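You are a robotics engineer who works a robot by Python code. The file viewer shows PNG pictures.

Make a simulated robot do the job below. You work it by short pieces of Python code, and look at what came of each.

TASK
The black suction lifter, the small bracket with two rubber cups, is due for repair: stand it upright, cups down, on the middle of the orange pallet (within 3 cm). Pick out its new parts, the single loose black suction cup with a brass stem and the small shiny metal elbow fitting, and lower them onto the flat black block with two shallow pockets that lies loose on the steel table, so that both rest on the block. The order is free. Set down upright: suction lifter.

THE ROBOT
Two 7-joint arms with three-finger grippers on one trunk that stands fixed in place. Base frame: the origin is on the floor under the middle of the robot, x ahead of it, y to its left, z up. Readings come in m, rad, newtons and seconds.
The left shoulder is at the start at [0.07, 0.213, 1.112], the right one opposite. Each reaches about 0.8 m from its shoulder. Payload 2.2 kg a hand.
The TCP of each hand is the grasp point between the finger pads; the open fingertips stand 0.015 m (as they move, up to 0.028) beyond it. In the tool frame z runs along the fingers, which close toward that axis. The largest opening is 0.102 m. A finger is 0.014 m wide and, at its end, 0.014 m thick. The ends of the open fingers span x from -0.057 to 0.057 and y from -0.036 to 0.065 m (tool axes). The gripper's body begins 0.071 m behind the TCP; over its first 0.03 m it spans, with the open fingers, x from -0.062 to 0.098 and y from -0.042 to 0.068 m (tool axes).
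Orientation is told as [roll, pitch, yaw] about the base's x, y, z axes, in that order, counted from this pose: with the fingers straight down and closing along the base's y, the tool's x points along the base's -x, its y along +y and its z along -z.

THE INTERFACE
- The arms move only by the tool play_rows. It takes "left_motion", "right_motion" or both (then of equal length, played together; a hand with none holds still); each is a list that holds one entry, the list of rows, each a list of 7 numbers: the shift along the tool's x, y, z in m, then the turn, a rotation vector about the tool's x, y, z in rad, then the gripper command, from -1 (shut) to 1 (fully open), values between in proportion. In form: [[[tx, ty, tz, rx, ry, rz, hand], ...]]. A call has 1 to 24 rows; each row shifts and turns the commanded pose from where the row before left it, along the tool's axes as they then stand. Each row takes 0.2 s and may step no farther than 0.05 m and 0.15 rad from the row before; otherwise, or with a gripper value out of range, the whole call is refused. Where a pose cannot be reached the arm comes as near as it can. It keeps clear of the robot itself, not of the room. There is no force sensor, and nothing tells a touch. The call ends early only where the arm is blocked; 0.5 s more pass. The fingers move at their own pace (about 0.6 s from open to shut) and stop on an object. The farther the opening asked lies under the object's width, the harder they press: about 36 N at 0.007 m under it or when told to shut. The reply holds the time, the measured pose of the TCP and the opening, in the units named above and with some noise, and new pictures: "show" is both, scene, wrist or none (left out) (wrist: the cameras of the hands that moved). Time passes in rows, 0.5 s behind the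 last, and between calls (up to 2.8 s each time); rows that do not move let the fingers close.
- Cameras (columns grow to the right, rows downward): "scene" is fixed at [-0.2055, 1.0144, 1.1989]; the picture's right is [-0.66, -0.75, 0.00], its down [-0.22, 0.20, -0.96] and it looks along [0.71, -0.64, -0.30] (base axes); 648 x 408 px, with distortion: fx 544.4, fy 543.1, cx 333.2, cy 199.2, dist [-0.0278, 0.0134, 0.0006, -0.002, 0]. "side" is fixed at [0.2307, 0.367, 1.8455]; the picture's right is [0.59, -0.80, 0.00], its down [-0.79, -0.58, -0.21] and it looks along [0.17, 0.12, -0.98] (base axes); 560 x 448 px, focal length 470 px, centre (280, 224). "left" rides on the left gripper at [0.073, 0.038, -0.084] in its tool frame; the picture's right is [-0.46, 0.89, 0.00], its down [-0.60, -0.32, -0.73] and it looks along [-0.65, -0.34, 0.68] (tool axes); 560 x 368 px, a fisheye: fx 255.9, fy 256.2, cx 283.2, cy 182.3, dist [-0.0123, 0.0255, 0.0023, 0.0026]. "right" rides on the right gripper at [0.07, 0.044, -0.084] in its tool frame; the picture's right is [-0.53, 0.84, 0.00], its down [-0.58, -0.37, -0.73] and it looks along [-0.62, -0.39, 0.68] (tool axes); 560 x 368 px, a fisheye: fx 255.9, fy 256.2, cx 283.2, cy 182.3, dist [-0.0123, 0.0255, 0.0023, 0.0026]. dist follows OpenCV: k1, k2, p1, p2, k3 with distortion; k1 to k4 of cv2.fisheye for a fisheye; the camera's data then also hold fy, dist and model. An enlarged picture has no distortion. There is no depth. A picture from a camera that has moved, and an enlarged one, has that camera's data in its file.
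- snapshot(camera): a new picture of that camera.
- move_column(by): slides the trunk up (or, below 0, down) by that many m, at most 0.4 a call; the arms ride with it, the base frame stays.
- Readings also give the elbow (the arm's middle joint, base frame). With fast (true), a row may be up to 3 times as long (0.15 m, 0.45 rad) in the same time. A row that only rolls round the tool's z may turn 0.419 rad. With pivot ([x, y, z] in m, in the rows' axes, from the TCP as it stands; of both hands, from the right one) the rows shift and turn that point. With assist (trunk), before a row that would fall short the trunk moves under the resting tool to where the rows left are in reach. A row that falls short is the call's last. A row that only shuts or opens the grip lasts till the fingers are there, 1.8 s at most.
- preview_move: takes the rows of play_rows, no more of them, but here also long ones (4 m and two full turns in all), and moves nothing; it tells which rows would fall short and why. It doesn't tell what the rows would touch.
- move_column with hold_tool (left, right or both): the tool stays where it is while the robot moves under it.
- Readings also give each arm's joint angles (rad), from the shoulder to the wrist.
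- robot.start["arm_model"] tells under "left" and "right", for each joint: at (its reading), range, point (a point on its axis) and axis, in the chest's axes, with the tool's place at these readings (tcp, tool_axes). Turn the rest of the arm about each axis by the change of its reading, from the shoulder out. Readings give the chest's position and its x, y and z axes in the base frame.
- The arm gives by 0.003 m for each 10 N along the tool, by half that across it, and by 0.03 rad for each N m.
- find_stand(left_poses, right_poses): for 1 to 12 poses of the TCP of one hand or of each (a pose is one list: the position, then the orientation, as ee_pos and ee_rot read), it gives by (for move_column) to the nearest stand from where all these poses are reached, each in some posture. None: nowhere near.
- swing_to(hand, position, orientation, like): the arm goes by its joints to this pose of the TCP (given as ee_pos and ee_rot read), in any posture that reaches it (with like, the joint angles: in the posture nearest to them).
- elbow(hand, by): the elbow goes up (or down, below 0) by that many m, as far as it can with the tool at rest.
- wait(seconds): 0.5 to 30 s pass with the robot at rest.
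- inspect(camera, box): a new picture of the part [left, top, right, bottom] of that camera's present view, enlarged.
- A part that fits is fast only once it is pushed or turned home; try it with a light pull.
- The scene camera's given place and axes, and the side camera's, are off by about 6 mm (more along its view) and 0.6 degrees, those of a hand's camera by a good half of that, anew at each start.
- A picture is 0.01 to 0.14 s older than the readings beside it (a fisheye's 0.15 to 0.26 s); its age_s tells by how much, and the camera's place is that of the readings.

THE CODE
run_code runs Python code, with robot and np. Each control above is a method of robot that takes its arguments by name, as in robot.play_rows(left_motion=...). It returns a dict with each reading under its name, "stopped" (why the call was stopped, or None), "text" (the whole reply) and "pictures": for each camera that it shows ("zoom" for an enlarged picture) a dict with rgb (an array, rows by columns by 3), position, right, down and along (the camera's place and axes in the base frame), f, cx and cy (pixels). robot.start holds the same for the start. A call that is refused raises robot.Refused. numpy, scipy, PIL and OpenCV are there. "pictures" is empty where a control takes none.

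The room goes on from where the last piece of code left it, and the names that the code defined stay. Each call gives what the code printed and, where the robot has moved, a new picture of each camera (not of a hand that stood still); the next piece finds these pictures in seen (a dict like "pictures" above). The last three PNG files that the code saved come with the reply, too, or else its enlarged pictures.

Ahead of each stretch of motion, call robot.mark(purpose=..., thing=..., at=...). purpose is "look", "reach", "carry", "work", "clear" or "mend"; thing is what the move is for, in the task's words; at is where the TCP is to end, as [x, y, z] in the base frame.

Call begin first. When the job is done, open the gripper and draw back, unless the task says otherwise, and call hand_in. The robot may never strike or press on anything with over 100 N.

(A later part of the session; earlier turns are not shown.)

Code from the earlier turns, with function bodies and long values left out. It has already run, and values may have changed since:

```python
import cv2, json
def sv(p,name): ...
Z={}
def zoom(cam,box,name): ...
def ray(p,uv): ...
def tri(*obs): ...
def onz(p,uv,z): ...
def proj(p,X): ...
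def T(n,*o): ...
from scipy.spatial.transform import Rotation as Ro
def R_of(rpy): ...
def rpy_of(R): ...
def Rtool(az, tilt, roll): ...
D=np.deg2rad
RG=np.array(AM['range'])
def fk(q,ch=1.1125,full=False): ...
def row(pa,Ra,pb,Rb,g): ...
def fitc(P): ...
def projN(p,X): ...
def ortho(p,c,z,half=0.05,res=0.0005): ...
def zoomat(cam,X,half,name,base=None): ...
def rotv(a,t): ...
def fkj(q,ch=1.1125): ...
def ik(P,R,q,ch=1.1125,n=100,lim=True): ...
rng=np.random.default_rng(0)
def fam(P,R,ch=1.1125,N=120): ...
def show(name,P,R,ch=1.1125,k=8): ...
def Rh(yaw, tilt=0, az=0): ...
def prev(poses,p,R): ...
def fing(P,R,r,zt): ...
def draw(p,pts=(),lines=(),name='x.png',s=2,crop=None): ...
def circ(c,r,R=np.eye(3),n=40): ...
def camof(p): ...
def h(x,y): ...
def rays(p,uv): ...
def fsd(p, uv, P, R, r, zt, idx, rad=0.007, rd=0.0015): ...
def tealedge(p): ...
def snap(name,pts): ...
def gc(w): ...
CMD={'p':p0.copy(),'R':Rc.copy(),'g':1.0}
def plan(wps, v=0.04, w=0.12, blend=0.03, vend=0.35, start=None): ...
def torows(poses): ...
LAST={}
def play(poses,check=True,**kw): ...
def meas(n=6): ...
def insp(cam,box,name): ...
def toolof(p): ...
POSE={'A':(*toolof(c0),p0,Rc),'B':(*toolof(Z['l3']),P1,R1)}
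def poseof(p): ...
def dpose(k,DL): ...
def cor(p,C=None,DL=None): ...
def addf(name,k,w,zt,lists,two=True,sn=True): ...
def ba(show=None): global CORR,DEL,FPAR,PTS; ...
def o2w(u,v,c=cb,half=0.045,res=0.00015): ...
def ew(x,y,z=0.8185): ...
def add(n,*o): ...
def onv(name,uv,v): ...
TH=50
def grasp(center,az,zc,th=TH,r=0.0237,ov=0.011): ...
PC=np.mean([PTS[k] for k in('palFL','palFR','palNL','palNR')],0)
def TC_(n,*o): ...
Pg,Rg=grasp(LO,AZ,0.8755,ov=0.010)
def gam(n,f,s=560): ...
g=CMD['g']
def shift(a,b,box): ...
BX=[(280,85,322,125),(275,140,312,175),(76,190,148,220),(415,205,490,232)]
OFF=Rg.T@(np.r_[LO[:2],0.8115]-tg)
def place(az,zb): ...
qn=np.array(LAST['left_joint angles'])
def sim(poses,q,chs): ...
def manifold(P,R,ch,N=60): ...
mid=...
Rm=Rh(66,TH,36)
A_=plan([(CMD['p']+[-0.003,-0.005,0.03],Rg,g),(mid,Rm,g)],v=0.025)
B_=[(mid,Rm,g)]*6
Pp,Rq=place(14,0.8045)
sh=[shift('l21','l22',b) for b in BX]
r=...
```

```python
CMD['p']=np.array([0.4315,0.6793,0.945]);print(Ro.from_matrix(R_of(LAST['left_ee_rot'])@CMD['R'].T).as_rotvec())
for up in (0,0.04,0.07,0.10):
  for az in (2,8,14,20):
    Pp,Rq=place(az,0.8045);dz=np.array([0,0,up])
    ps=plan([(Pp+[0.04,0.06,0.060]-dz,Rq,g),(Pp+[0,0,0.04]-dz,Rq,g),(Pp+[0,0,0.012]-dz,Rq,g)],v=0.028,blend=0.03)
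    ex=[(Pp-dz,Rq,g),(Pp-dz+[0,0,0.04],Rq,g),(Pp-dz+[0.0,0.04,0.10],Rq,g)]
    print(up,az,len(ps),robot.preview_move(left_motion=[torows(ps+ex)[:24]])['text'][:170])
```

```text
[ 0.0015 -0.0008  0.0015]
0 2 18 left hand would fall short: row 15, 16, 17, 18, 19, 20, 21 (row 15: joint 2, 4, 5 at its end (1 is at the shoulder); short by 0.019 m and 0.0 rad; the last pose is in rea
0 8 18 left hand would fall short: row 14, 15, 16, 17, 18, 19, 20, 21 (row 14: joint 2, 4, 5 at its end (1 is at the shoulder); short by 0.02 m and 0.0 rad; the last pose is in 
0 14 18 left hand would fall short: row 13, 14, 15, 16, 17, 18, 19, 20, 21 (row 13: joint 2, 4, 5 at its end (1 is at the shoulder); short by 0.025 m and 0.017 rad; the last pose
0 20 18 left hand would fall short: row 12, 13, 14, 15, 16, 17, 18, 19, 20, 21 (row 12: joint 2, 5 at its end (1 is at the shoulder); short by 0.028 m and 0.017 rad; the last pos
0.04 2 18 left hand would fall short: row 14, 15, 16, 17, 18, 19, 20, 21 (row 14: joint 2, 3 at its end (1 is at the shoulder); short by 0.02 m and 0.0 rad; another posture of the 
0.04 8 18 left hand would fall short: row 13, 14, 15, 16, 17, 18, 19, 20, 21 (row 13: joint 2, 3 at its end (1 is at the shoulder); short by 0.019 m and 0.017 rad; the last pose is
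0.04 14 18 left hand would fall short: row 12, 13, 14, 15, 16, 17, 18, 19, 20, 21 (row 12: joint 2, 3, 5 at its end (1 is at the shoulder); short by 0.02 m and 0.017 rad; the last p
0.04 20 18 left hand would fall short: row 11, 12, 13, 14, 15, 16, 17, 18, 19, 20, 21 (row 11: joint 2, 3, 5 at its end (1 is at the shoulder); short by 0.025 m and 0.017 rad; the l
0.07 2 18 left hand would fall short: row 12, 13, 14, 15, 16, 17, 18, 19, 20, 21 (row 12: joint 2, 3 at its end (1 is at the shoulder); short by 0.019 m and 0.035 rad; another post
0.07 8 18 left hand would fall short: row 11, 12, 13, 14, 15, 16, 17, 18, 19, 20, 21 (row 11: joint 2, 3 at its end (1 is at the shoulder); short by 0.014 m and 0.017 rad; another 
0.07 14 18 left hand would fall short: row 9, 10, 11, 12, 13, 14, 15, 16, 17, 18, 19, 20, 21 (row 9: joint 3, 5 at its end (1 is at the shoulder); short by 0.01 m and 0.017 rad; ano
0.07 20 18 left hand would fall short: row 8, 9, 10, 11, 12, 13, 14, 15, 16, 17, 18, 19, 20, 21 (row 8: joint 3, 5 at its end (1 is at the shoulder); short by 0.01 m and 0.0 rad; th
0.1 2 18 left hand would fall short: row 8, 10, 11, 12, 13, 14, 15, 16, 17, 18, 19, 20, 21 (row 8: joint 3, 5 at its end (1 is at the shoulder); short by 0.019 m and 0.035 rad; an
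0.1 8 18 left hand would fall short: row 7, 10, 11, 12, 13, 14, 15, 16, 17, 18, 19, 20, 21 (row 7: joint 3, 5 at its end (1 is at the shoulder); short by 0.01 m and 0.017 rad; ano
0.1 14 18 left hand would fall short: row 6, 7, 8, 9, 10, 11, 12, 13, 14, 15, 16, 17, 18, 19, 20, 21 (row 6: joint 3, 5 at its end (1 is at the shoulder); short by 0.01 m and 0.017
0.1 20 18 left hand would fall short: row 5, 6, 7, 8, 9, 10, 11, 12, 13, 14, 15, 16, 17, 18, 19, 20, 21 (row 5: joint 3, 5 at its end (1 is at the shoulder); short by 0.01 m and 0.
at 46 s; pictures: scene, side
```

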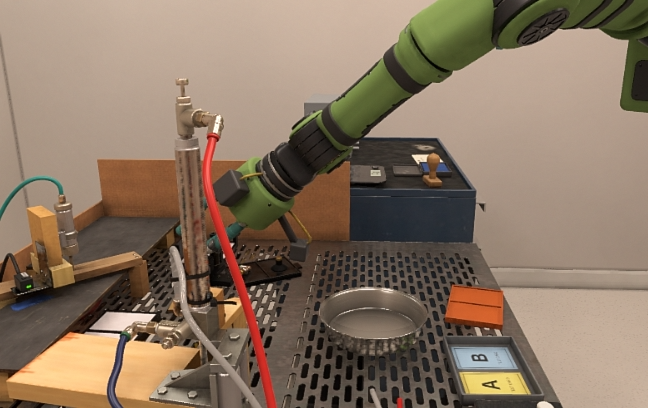

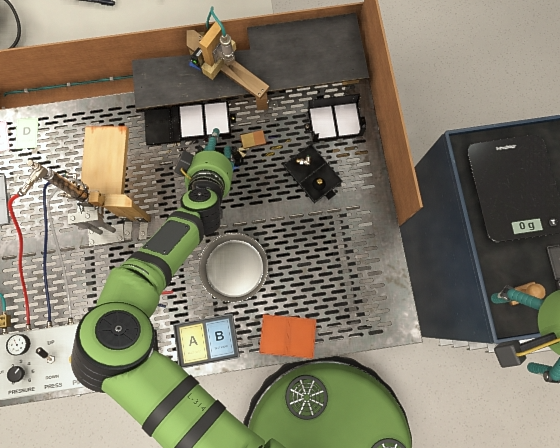

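```python
def ik2(P,R,q,ch,n=30,mg=0.02):
    q=np.array(q,float);lo,hi=RG[:,0]+mg,RG[:,1]-mg
    for _ in range(n):
        p,Rt,pts,J=fkj(q,ch);e=np.r_[P-p,0.3*cv2.Rodrigues(R@Rt.T)[0].ravel()];J=J.copy();J[3:]*=0.3
        if np.linalg.norm(e)<2e-5:break
        fr=np.ones(7,bool)
        for _ in range(3):
            Jf=J*fr;dq=Jf.T@np.linalg.solve(Jf@Jf.T+1e-5*np.eye(6),e);bad=fr&(((q<=lo)&(dq<0))|((q>=hi)&(dq>0)))
            if not bad.any():break
            fr&=~bad
        dq*=min(1,0.1/max(1e-9,np.abs(dq).max()));q=np.clip(q+dq,lo,hi)
    return q,np.linalg.norm(e),pts
def sim2(poses,q,ch,sub=2):
    out=[];P0,R0_=CMD['p'],CMD['R']
    for P,R,_ in poses:
        qa=q
        for k in range(1,sub+1):
            f=k/sub;Rk=cv2.Rodrigues(cv2.Rodrigues(R@R0_.T)[0]*f)[0]@R0_;q,e,pts=ik2(P0+(P-P0)*f,Rk,q,ch)
        out.append((q,np.abs(q-qa).max(),e,pts[3]));P0,R0_=P,R
        if e>0.004:break
    return out
qn=np.array(LAST['left_joint angles']);ch=1.254;good=[]
import itertools
for up,az,via,azv,zv in itertools.product((0.05,0.09),(8,16),((0.42,0.52),(0.40,0.46),(0.36,0.52)),(0,15,30,45),(0,1)):
    Pp,Rq=place(az,0.8045);dz=np.array([0,0,up])
    ps=plan([(np.r_[via,0.945-up*(0.5+0.5*zv)],Rh(azv+30,TH,azv),g),(Pp+[0.01,0.008,0.04]-dz,Rq,g),(Pp+[0,0,0.012]-dz,Rq,g)],v=0.032,blend=0.08)
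    o=sim2(ps+[(Pp-dz,Rq,g)],qn,ch)
    if o[-1][2]<0.001: good.append((max(x[1] for x in o),up,az,via,azv,zv,len(ps),np.round(o[-1][0],2)))
for x in sorted(good,key=lambda x:x[0])[:15]:print(x)
print(len(good))
```

```text
0
at 46 s; pictures: none, as the robot has not moved
```

```python
def swivel(q,ch,dz):
    P,R=CMD['p'],CMD['R'];z0=fkj(q,ch)[2][3][2]
    for _ in range(400):
        p,Rt,pts,J=fkj(q,ch)
        if (pts[3][2]-z0-dz)*np.sign(dz)>=0:break
        n=np.linalg.svd(J)[2][-1];s=np.sign(fkj(q+1e-3*n,ch)[2][3][2]-pts[3][2])*np.sign(dz);q=ik2(P,R,q+0.02*s*n,ch)[0]
    return q
def pr_(o):
    for q,dq,e,el in o:print('   ',np.round(q,2),round(dq,2),round(e,4),np.round(el,2))
for de in (0,-0.04,-0.08,-0.12):
    qe=swivel(qn,ch,de) if de else qn;print('elbow',de,np.round(qe,2))
    for up in (0.06,0.09):
        for az in (8,14,20):
            Pp,Rq=place(az,0.8045);dz=np.array([0,0,up])
            ps=plan([(Pp+[0.04,0.06,0.060]-dz,Rq,g),(Pp+[0,0,0.04]-dz,Rq,g),(Pp-dz,Rq,g)],v=0.028,blend=0.03)
            o=sim2(ps,qe,ch);print('  ',up,az,len(o),len(ps),round(max(x[1] for x in o),2),round(o[-1][2],4),np.round(o[-1][0],2))
for az in (180,195):
    Pp,Rq=place(az,0.8045);azm=(36+az)/2
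    ps=plan([(np.r_[(CMD['p'][:2]+Pp[:2])/2,0.95],Rh(azm+30,TH,azm),g),(Pp+[0.0,0.02,0.055],Rq,g),(Pp,Rq,g)],v=0.03,w=0.14,blend=0.03)
    print(az,len(ps),robot.preview_move(left_motion=[torows(ps)[:24]])['text'][:170]);pr_(sim2(ps,qn,ch))
```

```text
elbow 0 [ 0.55  1.62 -1.22  1.48 -2.77  0.35 -1.  ]
   0.06 8 10 18 0.8 0.0045 [ 1.96  2.41 -2.55  2.23 -2.84  0.46 -1.87]
   0.06 14 10 18 0.82 0.0097 [ 2.02  2.49 -2.55  2.26 -2.84  0.56 -1.89]
   0.06 20 8 18 0.84 0.0044 [ 2.15  2.4  -2.55  2.17 -2.84  0.68 -1.79]
   0.09 8 8 19 0.86 0.0068 [ 2.02  2.24 -2.55  2.05 -2.84  0.47 -1.69]
   0.09 14 7 19 0.88 0.0072 [ 2.07  2.19 -2.55  2.01 -2.84  0.55 -1.61]
   0.09 20 6 19 0.9 0.0074 [ 2.09  2.12 -2.55  1.96 -2.84  0.6  -1.51]
elbow -0.04 [ 2.    1.66 -2.55  1.48 -2.62  0.4  -1.28]
   0.06 8 11 18 0.35 0.0084 [ 1.99  2.55 -2.55  2.27 -2.68  0.47 -2.16]
   0.06 14 10 18 0.12 0.0097 [ 2.02  2.49 -2.55  2.26 -2.84  0.56 -1.89]
   0.06 20 8 18 0.13 0.0044 [ 2.15  2.4  -2.55  2.17 -2.84  0.68 -1.79]
   0.09 8 8 19 0.1 0.0068 [ 2.02  2.24 -2.55  2.05 -2.84  0.47 -1.69]
   0.09 14 7 19 0.12 0.0072 [ 2.07  2.19 -2.55  2.01 -2.84  0.55 -1.61]
   0.09 20 6 19 0.1 0.0074 [ 2.09  2.12 -2.55  1.96 -2.84  0.6  -1.51]
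elbow -0.08 [ 2.    1.66 -2.55  1.48 -2.62  0.4  -1.28]
   0.06 8 11 18 0.35 0.0084 [ 1.99  2.55 -2.55  2.27 -2.68  0.47 -2.16]
   0.06 14 10 18 0.12 0.0097 [ 2.02  2.49 -2.55  2.26 -2.84  0.56 -1.89]
   0.06 20 8 18 0.13 0.0044 [ 2.15  2.4  -2.55  2.17 -2.84  0.68 -1.79]
   0.09 8 8 19 0.1 0.0068 [ 2.02  2.24 -2.55  2.05 -2.84  0.47 -1.69]
   0.09 14 7 19 0.12 0.0072 [ 2.07  2.19 -2.55  2.01 -2.84  0.55 -1.61]
   0.09 20 6 19 0.1 0.0074 [ 2.09  2.12 -2.55  1.96 -2.84  0.6  -1.51]
elbow -0.12 [ 2.    1.66 -2.55  1.48 -2.62  0.4  -1.28]
   0.06 8 11 18 0.35 0.0084 [ 1.99  2.55 -2.55  2.27 -2.68  0.47 -2.16]
   0.06 14 10 18 0.12 0.0097 [ 2.02  2.49 -2.55  2.26 -2.84  0.56 -1.89]
   0.06 20 8 18 0.13 0.0044 [ 2.15  2.4  -2.55  2.17 -2.84  0.68 -1.79]
   0.09 8 8 19 0.1 0.0068 [ 2.02  2.24 -2.55  2.05 -2.84  0.47 -1.69]
   0.09 14 7 19 0.12 0.0072 [ 2.07  2.19 -2.55  2.01 -2.84  0.55 -1.61]
   0.09 20 6 19 0.1 0.0074 [ 2.09  2.12 -2.55  1.96 -2.84  0.6  -1.51]
180 22 every row is in reach
    [ 0.55  1.63 -1.22  1.55 -2.79  0.46 -0.94] 0.11 0.0 [0.08 0.52 1.25]
    [ 0.56  1.64 -1.22  1.65 -2.81  0.63 -0.84] 0.17 0.0 [0.08 0.52 1.25]
    [ 0.57  1.62 -1.21  1.75 -2.79  0.85 -0.75] 0.22 0.0 [0.08 0.52 1.25]
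    [ 0.59  1.59 -1.2   1.83 -2.76  1.06 -0.67] 0.21 0.0 [0.09 0.52 1.24]
    [ 0.6   1.55 -1.18  1.89 -2.73  1.26 -0.6 ] 0.2 0.0 [0.1  0.51 1.23]
    [ 0.62  1.49 -1.16  1.92 -2.68  1.45 -0.52] 0.19 0.0 [0.11 0.51 1.22]
    [ 0.64  1.43 -1.15  1.94 -2.64  1.62 -0.43] 0.17 0.0 [0.12 0.51 1.21]
    [ 0.66  1.37 -1.13  1.94 -2.58  1.78 -0.34] 0.15 0.0 [0.13 0.5  1.19]
    [ 0.67  1.31 -1.11  1.94 -2.52  1.91 -0.24] 0.14 0.0 [0.14 0.5  1.18]
    [ 0.86  1.28 -1.31  1.92 -2.38  1.99 -0.07] 0.2 0.0 [0.16 0.49 1.19]
    [ 1.15  1.25 -1.64  1.9  -2.19  1.99  0.13] 0.33 0.0 [0.18 0.49 1.2 ]
    [ 1.29  1.21 -1.8   1.87 -2.03  1.98  0.29] 0.16 0.0 [0.2  0.49 1.21]
    [ 1.33  1.18 -1.85  1.85 -1.89  1.99  0.43] 0.14 0.0 [0.2  0.48 1.21]
    [ 1.34  1.17 -1.86  1.83 -1.78  1.99  0.56] 0.13 0.0 [0.21 0.48 1.21]
    [ 1.32  1.17 -1.84  1.82 -1.67  1.98  0.68] 0.12 0.0 [0.21 0.48 1.21]
    [ 1.3   1.18 -1.82  1.81 -1.57  1.96  0.8 ] 0.12 0.0 [0.2  0.48 1.21]
    [ 1.29  1.2  -1.8   1.82 -1.48  1.93  0.92] 0.12 0.0 [0.2  0.48 1.21]
    [ 1.27  1.22 -1.79  1.83 -1.39  1.89  1.04] 0.11 0.0 [0.19 0.49 1.21]
    [ 1.24  1.25 -1.78  1.84 -1.32  1.82  1.13] 0.1 0.0 [0.18 0.49 1.21]
    [ 1.2   1.2  -1.8   1.81 -1.34  1.76  1.14] 0.06 0.0 [0.19 0.48 1.2 ]
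    [ 1.17  1.16 -1.81  1.78 -1.35  1.72  1.14] 0.04 0.0 [0.2  0.48 1.19]
    [ 1.15  1.14 -1.82  1.76 -1.36  1.69  1.14] 0.02 0.0 [0.21 0.48 1.19]
195 24 every row is in reach
    [ 0.55  1.63 -1.22  1.54 -2.79  0.45 -0.94] 0.11 0.0 [0.08 0.52 1.25]
    [ 0.56  1.63 -1.22  1.63 -2.8   0.62 -0.85] 0.17 0.0 [0.08 0.52 1.25]
    [ 0.58  1.62 -1.21  1.73 -2.79  0.84 -0.77] 0.21 0.0 [0.09 0.52 1.25]
    [ 0.59  1.58 -1.19  1.8  -2.76  1.04 -0.69] 0.21 0.0 [0.09 0.52 1.24]
    [ 0.61  1.54 -1.17  1.85 -2.72  1.24 -0.62] 0.2 0.0 [0.1  0.51 1.23]
    [ 0.63  1.49 -1.16  1.88 -2.68  1.42 -0.55] 0.18 0.0 [0.11 0.51 1.22]
    [ 0.64  1.43 -1.14  1.89 -2.63  1.59 -0.47] 0.17 0.0 [0.12 0.51 1.21]
    [ 0.66  1.37 -1.12  1.89 -2.58  1.74 -0.38] 0.15 0.0 [0.13 0.5  1.19]
    [ 0.68  1.31 -1.1   1.88 -2.53  1.87 -0.29] 0.13 0.0 [0.14 0.5  1.18]
    [ 0.68  1.26 -1.08  1.86 -2.46  1.99 -0.19] 0.12 0.0 [0.15 0.49 1.17]
    [ 1.04  1.25 -1.49  1.83 -2.25  1.99  0.03] 0.41 0.0 [0.18 0.49 1.19]
    [ 1.21  1.22 -1.69  1.8  -2.09  1.99  0.19] 0.2 0.0 [0.19 0.49 1.2 ]
    [ 1.29  1.19 -1.79  1.77 -1.95  1.99  0.33] 0.14 0.0 [0.2  0.48 1.21]
    [ 1.32  1.17 -1.82  1.74 -1.82  1.99  0.45] 0.12 0.0 [0.21 0.48 1.21]
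    [ 1.33  1.17 -1.83  1.72 -1.71  1.99  0.57] 0.12 0.0 [0.21 0.48 1.21]
    [ 1.31  1.18 -1.8   1.71 -1.61  1.98  0.68] 0.12 0.0 [0.21 0.48 1.21]
    [ 1.29  1.19 -1.79  1.7  -1.52  1.96  0.8 ] 0.11 0.0 [0.2  0.48 1.21]
    [ 1.27  1.21 -1.77  1.71 -1.43  1.93  0.91] 0.11 0.0 [0.19 0.49 1.21]
    [ 1.26  1.25 -1.76  1.73 -1.35  1.88  1.02] 0.11 0.0 [0.19 0.49 1.21]
    [ 1.24  1.29 -1.75  1.76 -1.27  1.82  1.12] 0.1 0.0 [0.17 0.49 1.21]
    [ 1.22  1.32 -1.75  1.78 -1.21  1.75  1.2 ] 0.09 0.0 [0.16 0.5  1.21]
    [ 1.17  1.28 -1.77  1.75 -1.22  1.68  1.2 ] 0.07 0.0 [0.17 0.49 1.2 ]
    [ 1.14  1.24 -1.79  1.72 -1.23  1.64  1.2 ] 0.04 0.0 [0.18 0.49 1.2 ]
    [ 1.12  1.22 -1.8   1.7  -1.23  1.62  1.19] 0.02 0.0 [0.19 0.49 1.19]
at 46 s; pictures: scene, side
```

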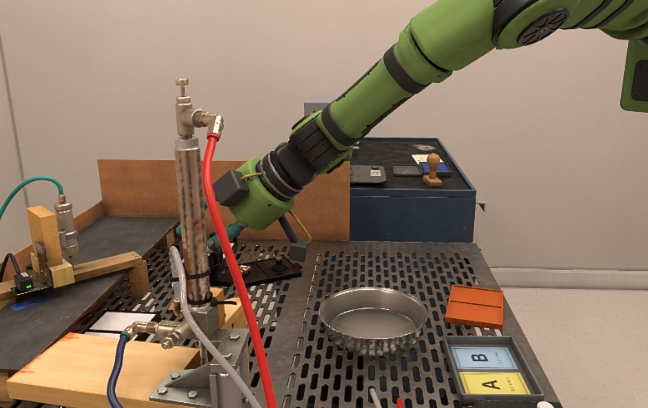

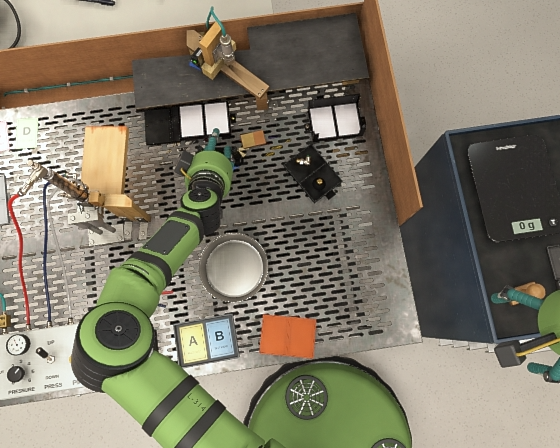

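```python
def place2(az,zb):
    R=Rh(az+30,TH,az);c=PC[:2]+0.004*np.array([np.cos(D(az)),np.sin(D(az))]);return np.r_[c,zb]-R@OFF,R
az=195;Pp,Rq=place2(az,0.8055);print(Pp)
best=None
for f,bul in itertools.product((0.5,0.6,0.7),(0,0.03)):
    azm=(36+az)/2;via=CMD['p'][:2]+(Pp[:2]-CMD['p'][:2])*f+bul*np.array([-0.85,0.52])*-1
    a2=az-8
    ps=plan([(np.r_[via,0.947],Rh(azm+30,TH,azm),g),(Pp+[0.008,0.016,0.048],Rh(a2+30,TH,a2),g),(Pp+[0,0,0.012],Rq,g)],v=0.03,w=0.145,blend=0.035)
    o=sim2(ps,qn,ch);cl=9
    for P,R,_ in ps:
        c=P+R@OFF
        if np.linalg.norm(c[:2]-[0.265,0.519])<0.076+0.056: cl=min(cl,c[2]-0.842)
    print(f,bul,len(ps),'max dq',round(max(x[1] for x in o),2),'max q6',round(max(x[0][5] for x in o),2),'err',round(o[-1][2],4),'bowl clearance',round(cl,3))
    if (f,bul)==(0.7,0): best=ps
for P,R,_ in best[::2]:print(P,'cam',P+R@np.array([0.098,0.051,-0.095]),'wrist',P-0.2135*R[:,2])
ex=[(Pp,Rq,g),(Pp-0.06*Rq[:,2],Rq,g),(Pp-0.06*Rq[:,2]+[0.02,0,0.06],Rq,g)]
print(robot.preview_move(left_motion=[torows(best)[:24]])['text']);print(robot.preview_move(left_motion=[torows(best[1::2]+[best[-1]]+ex)])['text'])
```

```text
[0.2205 0.3376 0.89  ]
0.5 0 22 max dq 0.38 max q6 1.99 err 0.0 bowl clearance 0.014
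0.5 0.03 22 max dq 0.28 max q6 1.99 err 0.0 bowl clearance 0.014
0.6 0 22 max dq 0.43 max q6 1.99 err 0.0 bowl clearance 0.014
0.6 0.03 22 max dq 0.44 max q6 1.99 err 0.0 bowl clearance 0.015
0.7 0 22 max dq 0.41 max q6 1.99 err 0.0 bowl clearance 0.015
0.7 0.03 22 max dq 0.48 max q6 1.99 err 0.0 bowl clearance 0.016
[0.4248 0.6684 0.9451] cam [0.3171 0.573  0.9216] wrist [0.2988 0.5641 1.0823]
[0.3986 0.626  0.9454] cam [0.3174 0.5074 0.922 ] wrist [0.3018 0.4942 1.0827]
[0.3687 0.5776 0.9459] cam [0.3236 0.4411 0.9224] wrist [0.3122 0.4241 1.0831]
[0.3388 0.5292 0.9463] cam [0.3333 0.3855 0.9228] wrist [0.3271 0.3661 1.0835]
[0.3089 0.4808 0.9467] cam [0.3435 0.3412 0.9232] wrist [0.3428 0.3208 1.0839]
[0.2821 0.4375 0.9466] cam [0.354  0.313  0.9232] wrist [0.359  0.2932 1.0839]
[0.2693 0.4175 0.9446] cam [0.3729 0.3178 0.9212] wrist [0.3833 0.3002 1.0819]
[0.2569 0.3981 0.9426] cam [0.3841 0.331  0.9191] wrist [0.3989 0.3169 1.0798]
[0.2444 0.3786 0.9406] cam [0.3852 0.3494 0.9171] wrist [0.4034 0.34   1.0778]
[0.232  0.3591 0.9385] cam [0.3754 0.3701 0.915 ] wrist [0.3954 0.3661 1.0758]
[0.2225 0.3417 0.9111] cam [0.3615 0.3787 0.8876] wrist [0.3819 0.3784 1.0483]
every row is in reach
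every row is in reach
at 46 s; pictures: scene, side
```

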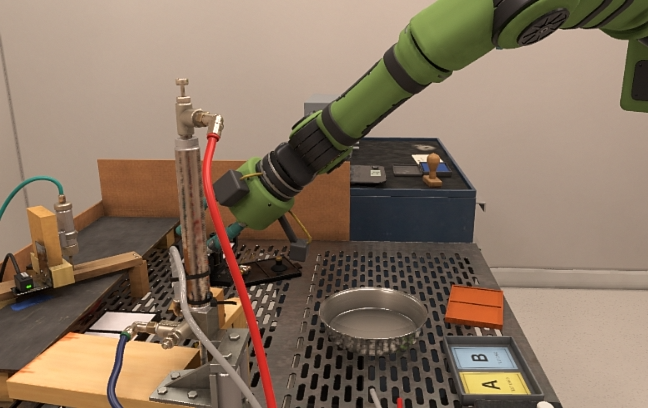

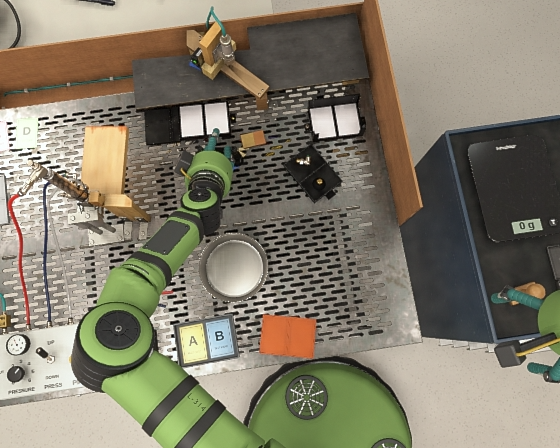

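```python
via=CMD['p'][:2]+(Pp[:2]-CMD['p'][:2])*0.5+0.035*np.array([0.85,-0.52]);azm=(36+az)/2;a2=az-8
ps=plan([(np.r_[via,0.953],Rh(azm+30,TH,azm),g),(Pp+[0.010,0.014,0.05],Rh(a2+30,TH,a2),g),(Pp+[0,0,0.012],Rq,g)],v=0.03,w=0.145,blend=0.035,vend=0.25)
o=sim2(ps,qn,ch);print(len(ps),max(x[1] for x in o),o[-1][2])
ps=(ps+[ps[-1]])[:24]
robot.mark(purpose='carry',thing='black suction lifter',at=list(map(float,Pp)))
r=play(ps)
if r:
    insp('left',[190,0,390,200],'l24');print([shift('l21','l24',b) for b in BX]);insp('scene',[425,235,535,340],'g2');insp('left',[130,0,450,200],'l25');draw(Z['g2'],name='x.png');draw(Z['l25'],name='y.png')
```

```text
22 0.4188194627824413 4.036775634376683e-09
23 rows; t 50.9 pos [0.2181, 0.3372, 0.904] err mm [-2.4 -0.4  2. ] rot err [ 0.002  0.004 -0.005] w 0.0414 q [1.3, 1.248, -1.979, 1.792, -1.194, 1.585, 1.22] elbow [0.1832, 0.4924, 1.2092] chest [-0.0001, 0.0006, 1.2515]
[(np.float64(-0.96), np.float64(-1.48), 0.81), (np.float64(-0.56), np.float64(-0.81), 0.85), (np.float64(-0.58), np.float64(-1.04), 0.92), (np.float64(0.37), np.float64(-0.8), 0.82)]
at 51 s; pictures: scene, left, side, x.png, y.png
```

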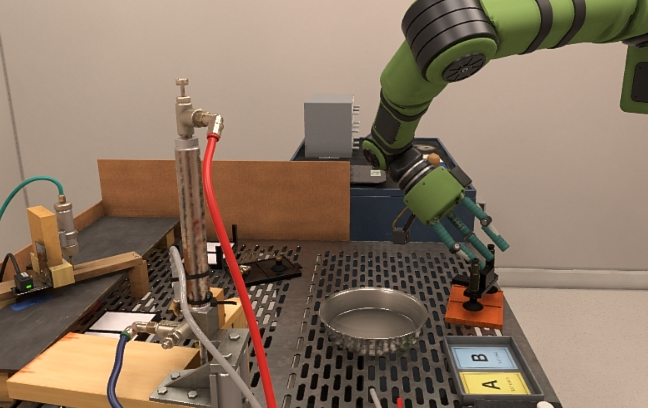

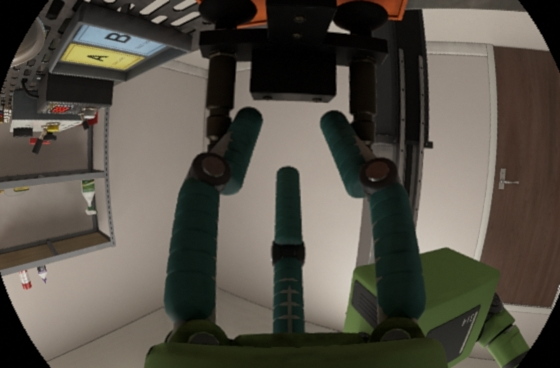

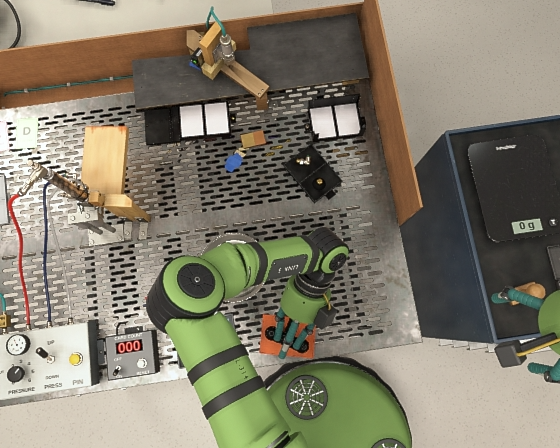

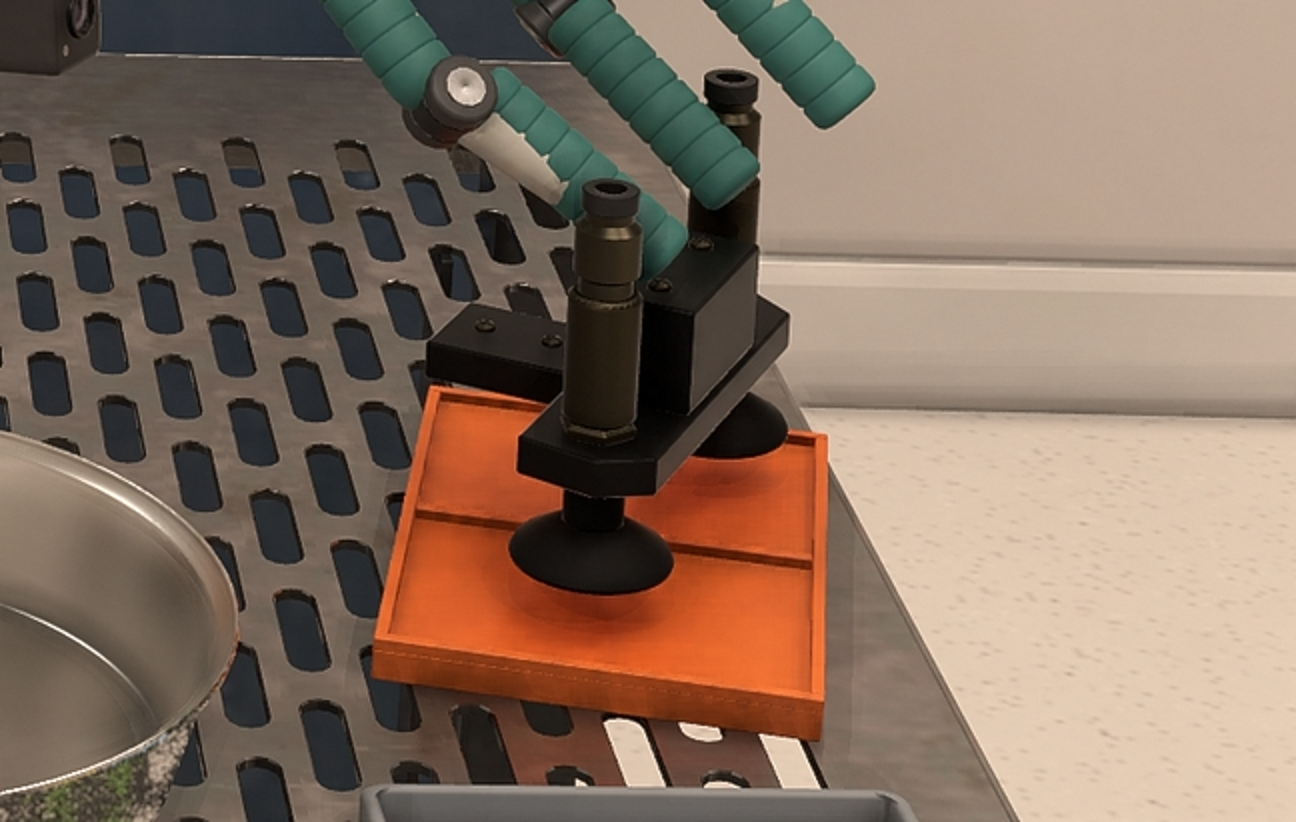

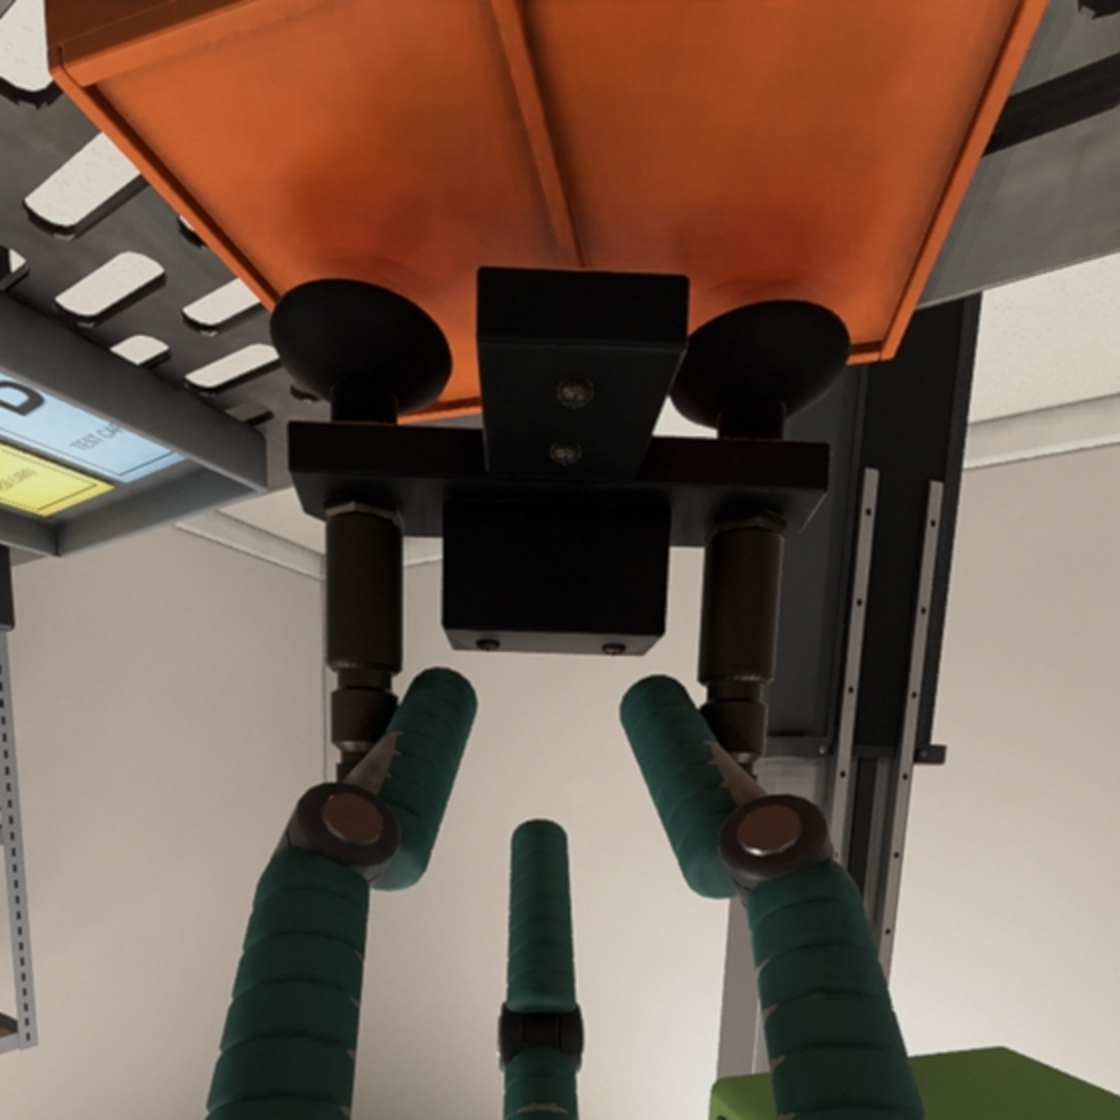

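```python
POSE['H']=(*toolof(Z['l25']),np.array(LAST['left_ee_pos']),R_of(LAST['left_ee_rot']));print(POSE['H'][0],POSE['H'][2])
def TC2(n,*o):
    x,e=tri(*[(cor(Z[a]),uv) for a,uv in o]);print(n,x,np.round(e,4));return x
c1=TC2('near cup',('g2',h(591,553)),('l25',h(361,350)))
TC2('pallet corner NR',('g2',h(374,637)),('l25',h(53,73)));TC2('pallet corner FL',('g2',h(828,435)),('l25',h(892,361)))
TC2('tab1',('g2',h(551,341)),('l25',h(566,452)));TC2('tab2',('g2',h(485,325)),('l25',h(574,392)))
TC2('screw',('g2',h(659,285)),('l25',h(488,645)));TC2('screw',('g2',h(702,243)),('l25',h(614,649)))
p=cor(Z['g2']);print([(z,(projN(p,[0.2183,0.3381,z])[0]+.25)*2) for z in (0.8074,0.8054)])
```

```text
[0.2199 0.3372 0.9027] [0.2181 0.3372 0.904 ]
near cup [0.2036 0.3694 0.8181] [0.001 0.001]
pallet corner NR [0.2249 0.4074 0.8057] [0.0004 0.0004]
pallet corner FL [0.2146 0.2655 0.8055] [0.0006 0.0006]
tab1 [0.2343 0.3409 0.8436] [0.0005 0.0005]
tab2 [0.2478 0.3445 0.8434] [0.0007 0.0007]
screw [0.2073 0.3464 0.8666] [0.0003 0.0003]
screw [0.2132 0.3228 0.8665] [0.0004 0.0004]
[(0.8074, array([612.6786, 529.5575])), (0.8054, array([611.9557, 538.57  ]))]
at 51 s; pictures: none, as the robot has not moved
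```

```python
tg=CMD['p']-[0,0,0.0145]
ps=plan([(tg,Rq,g)],v=0.007,vend=0.3);ps+=[ps[-1]]
r=play(ps)
insp('left',[190,0,390,200],'l26');print([shift('l24','l26',b) for b in BX]);insp('scene',[425,235,535,340],'g3');draw(Z['g3'],name='x.png');gam('l26','y.png',1120)
```

```text
5 rows; t 52.3 pos [0.2178, 0.3358, 0.8893] err mm [-2.7 -1.8  1.8] rot err [ 0.002  0.004 -0.005] w 0.0414 q [1.267, 1.22, -1.984, 1.754, -1.201, 1.555, 1.199] elbow [0.1872, 0.4892, 1.2002] chest [-0.0001, 0.0004, 1.2515]
[(np.float64(-3.14), np.float64(11.33), 0.97), (np.float64(-2.74), np.float64(8.22), 0.98), (np.float64(-2.04), np.float64(4.99), 0.96), (np.float64(-2.59), np.float64(6.41), 0.9)]
at 52 s; pictures: scene, left, side, x.png, y.png
```

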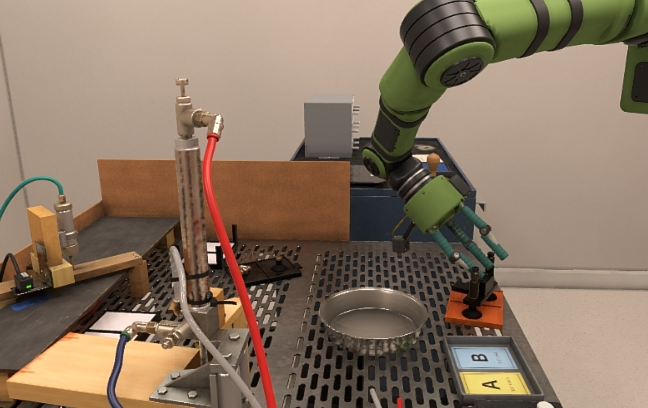

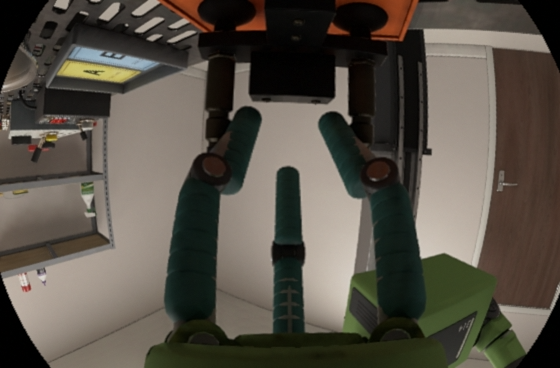

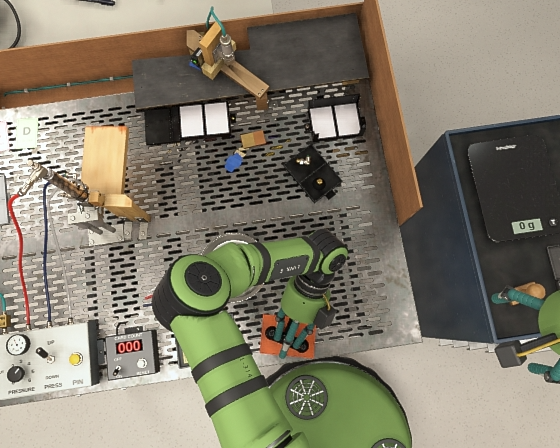

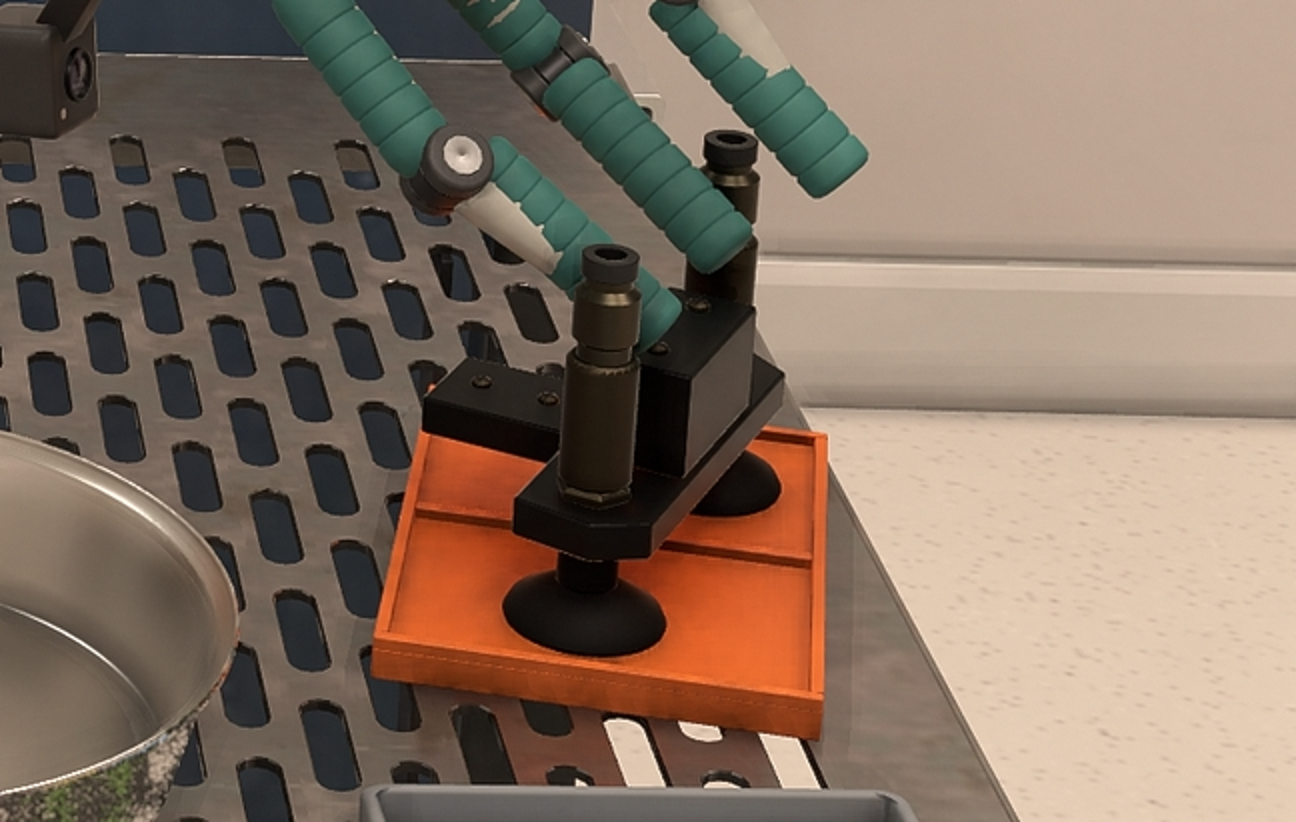

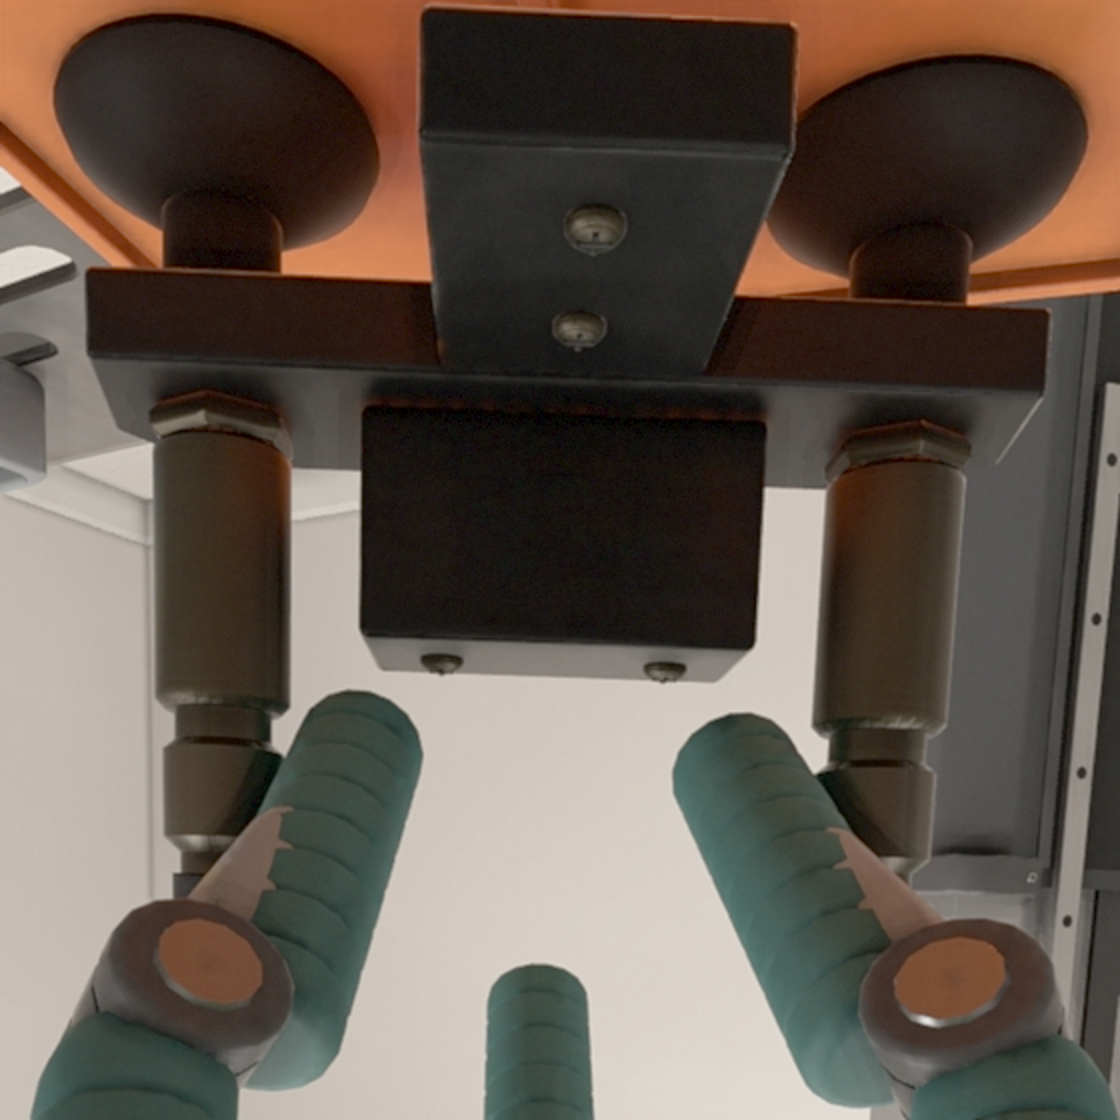

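```python
tg=CMD['p'].copy();back=tg-0.06*Rq[:,2];end=back+[0.025,0.008,0.07]
robot.mark(purpose='clear',thing='black suction lifter',at=list(map(float,end)))
r=play([(tg,Rq,gc(w)) for w in (0.038,0.032,0.018)],check=False)
if r['left_gripper_width']<0.02:
    ps=plan([(tg-0.04*Rq[:,2],Rq,gc(0.018)),(back,Rq,gc(0.02)),(end,Rq,1.0)],v=0.022,blend=0.02)
    r=play(ps)
insp('scene',[425,235,535,340],'g4');insp('side',[250,295,330,365],'h2');insp('side',[280,135,355,205],'c3')
draw(Z['g4'],name='x.png');draw(Z['h2'],name='y.png');draw(Z['c3'],name='z.png',s=1)
```

```text
3 rows; t 53.5 pos [0.2179, 0.336, 0.889] err mm [-2.6 -1.6  1.5] rot err [0.001 0.004 0.002] w 0.0157 q [1.265, 1.223, -1.983, 1.752, -1.197, 1.552, 1.201] elbow [0.191, 0.4886, 1.2016] chest [0.0, 0.0005, 1.2515]
8 rows; t 55.6 pos [0.2878, 0.3583, 0.9971] err mm [-2.1  0.8  1.1] rot err [ 0.001 -0.003  0.003] w 0.1001 q [1.48, 1.225, -1.838, 1.653, -1.082, 1.902, 1.225] elbow [0.1968, 0.4896, 1.2325] chest [-0.0001, 0.0005, 1.2515]
at 56 s; pictures: scene, left, side, x.png, y.png, z.png
```

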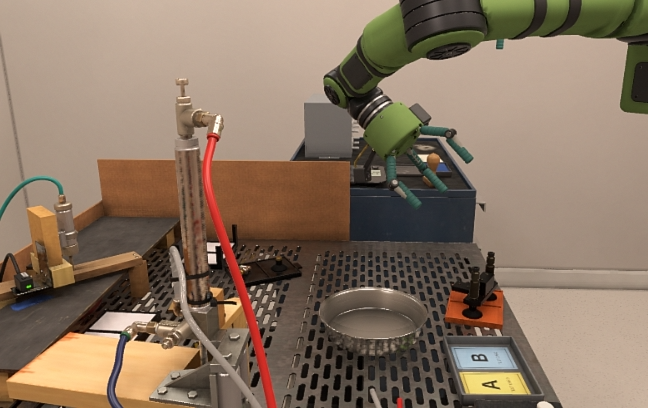

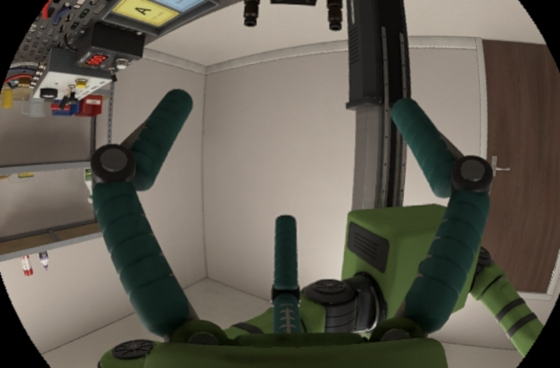

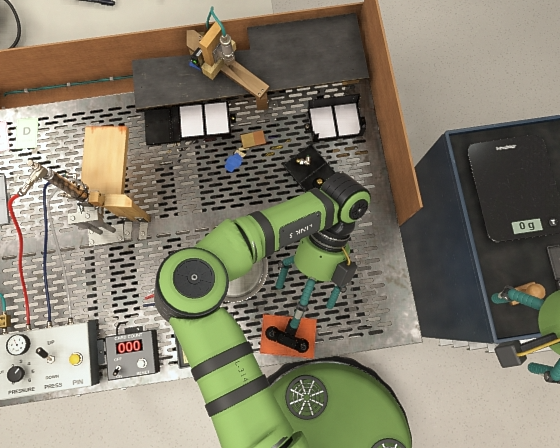

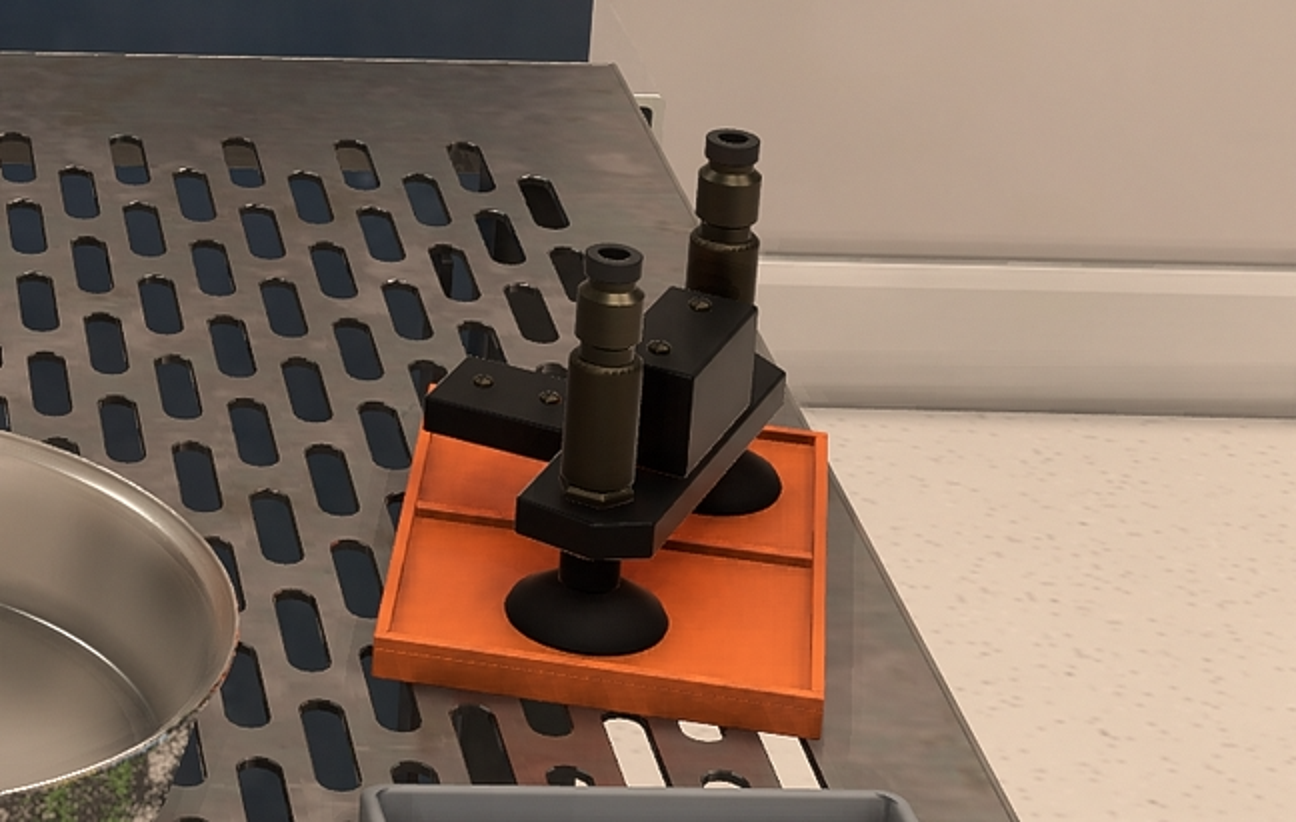

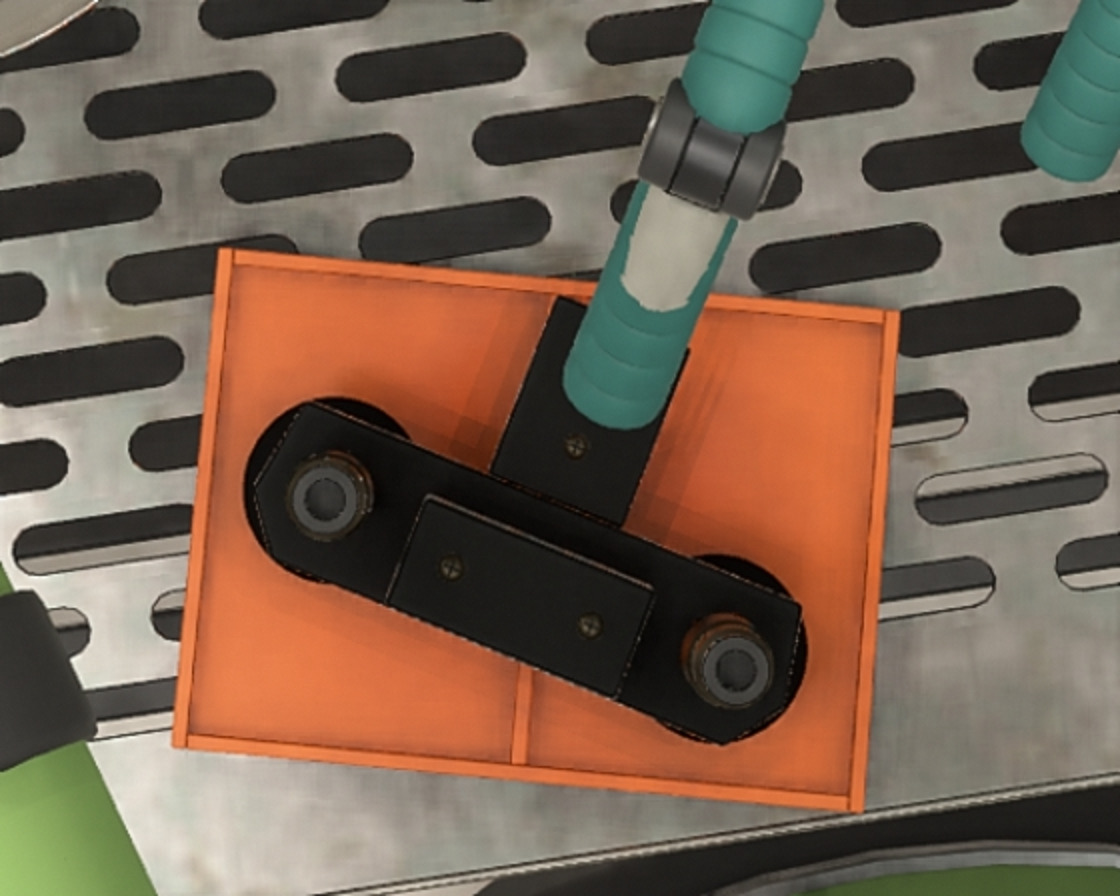

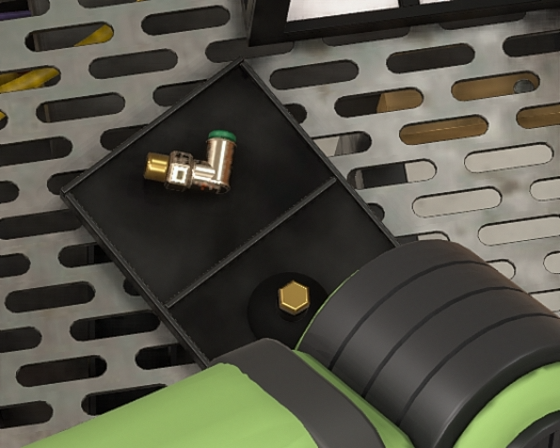

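```python
s1=TC2('stem',('g4',h(614,254)),('h2',h(323,500)));s2=TC2('stem',('g4',h(733,138)),('h2',h(736,671)))
pc=np.mean([onz(cor(Z['h2']),h(*uv),0.8074) for uv in [(218,248),(900,311),(863,812),(172,746)]],0)
print('offset from pallet middle, mm',((s1+s2)/2-pc)[:2]*1e3,np.linalg.norm(((s1+s2)/2-pc)[:2])*1e3)
nb=np.array([onz(cor(Z['c2']),uv,0.8063) for uv in [(61,192),(241,59),(441,295),(259,431)]]);ob=np.array([PTS['blk%d'%i] for i in (1,2,3,4)])
an=lambda b:np.rad2deg(np.arctan2(*(b[0]+b[1]-b[2]-b[3])[1::-1]));print('block shift mm',(nb.mean(0)-ob.mean(0))[:2]*1e3,'turn',an(nb)-an(ob))
```

```text
stem [0.2026 0.3696 0.8816] [0.0002 0.0002]
stem [0.2203 0.3024 0.8816] [0.0002 0.0002]
offset from pallet middle, mm [-7.0049 -1.6931] 7.206569659445215
block shift mm [-9.4061  1.9868] turn 1.3292709825156805
at 56 s; pictures: none, as the robot has not moved
```

Request:
hand_in()

```text
Handed in.
```

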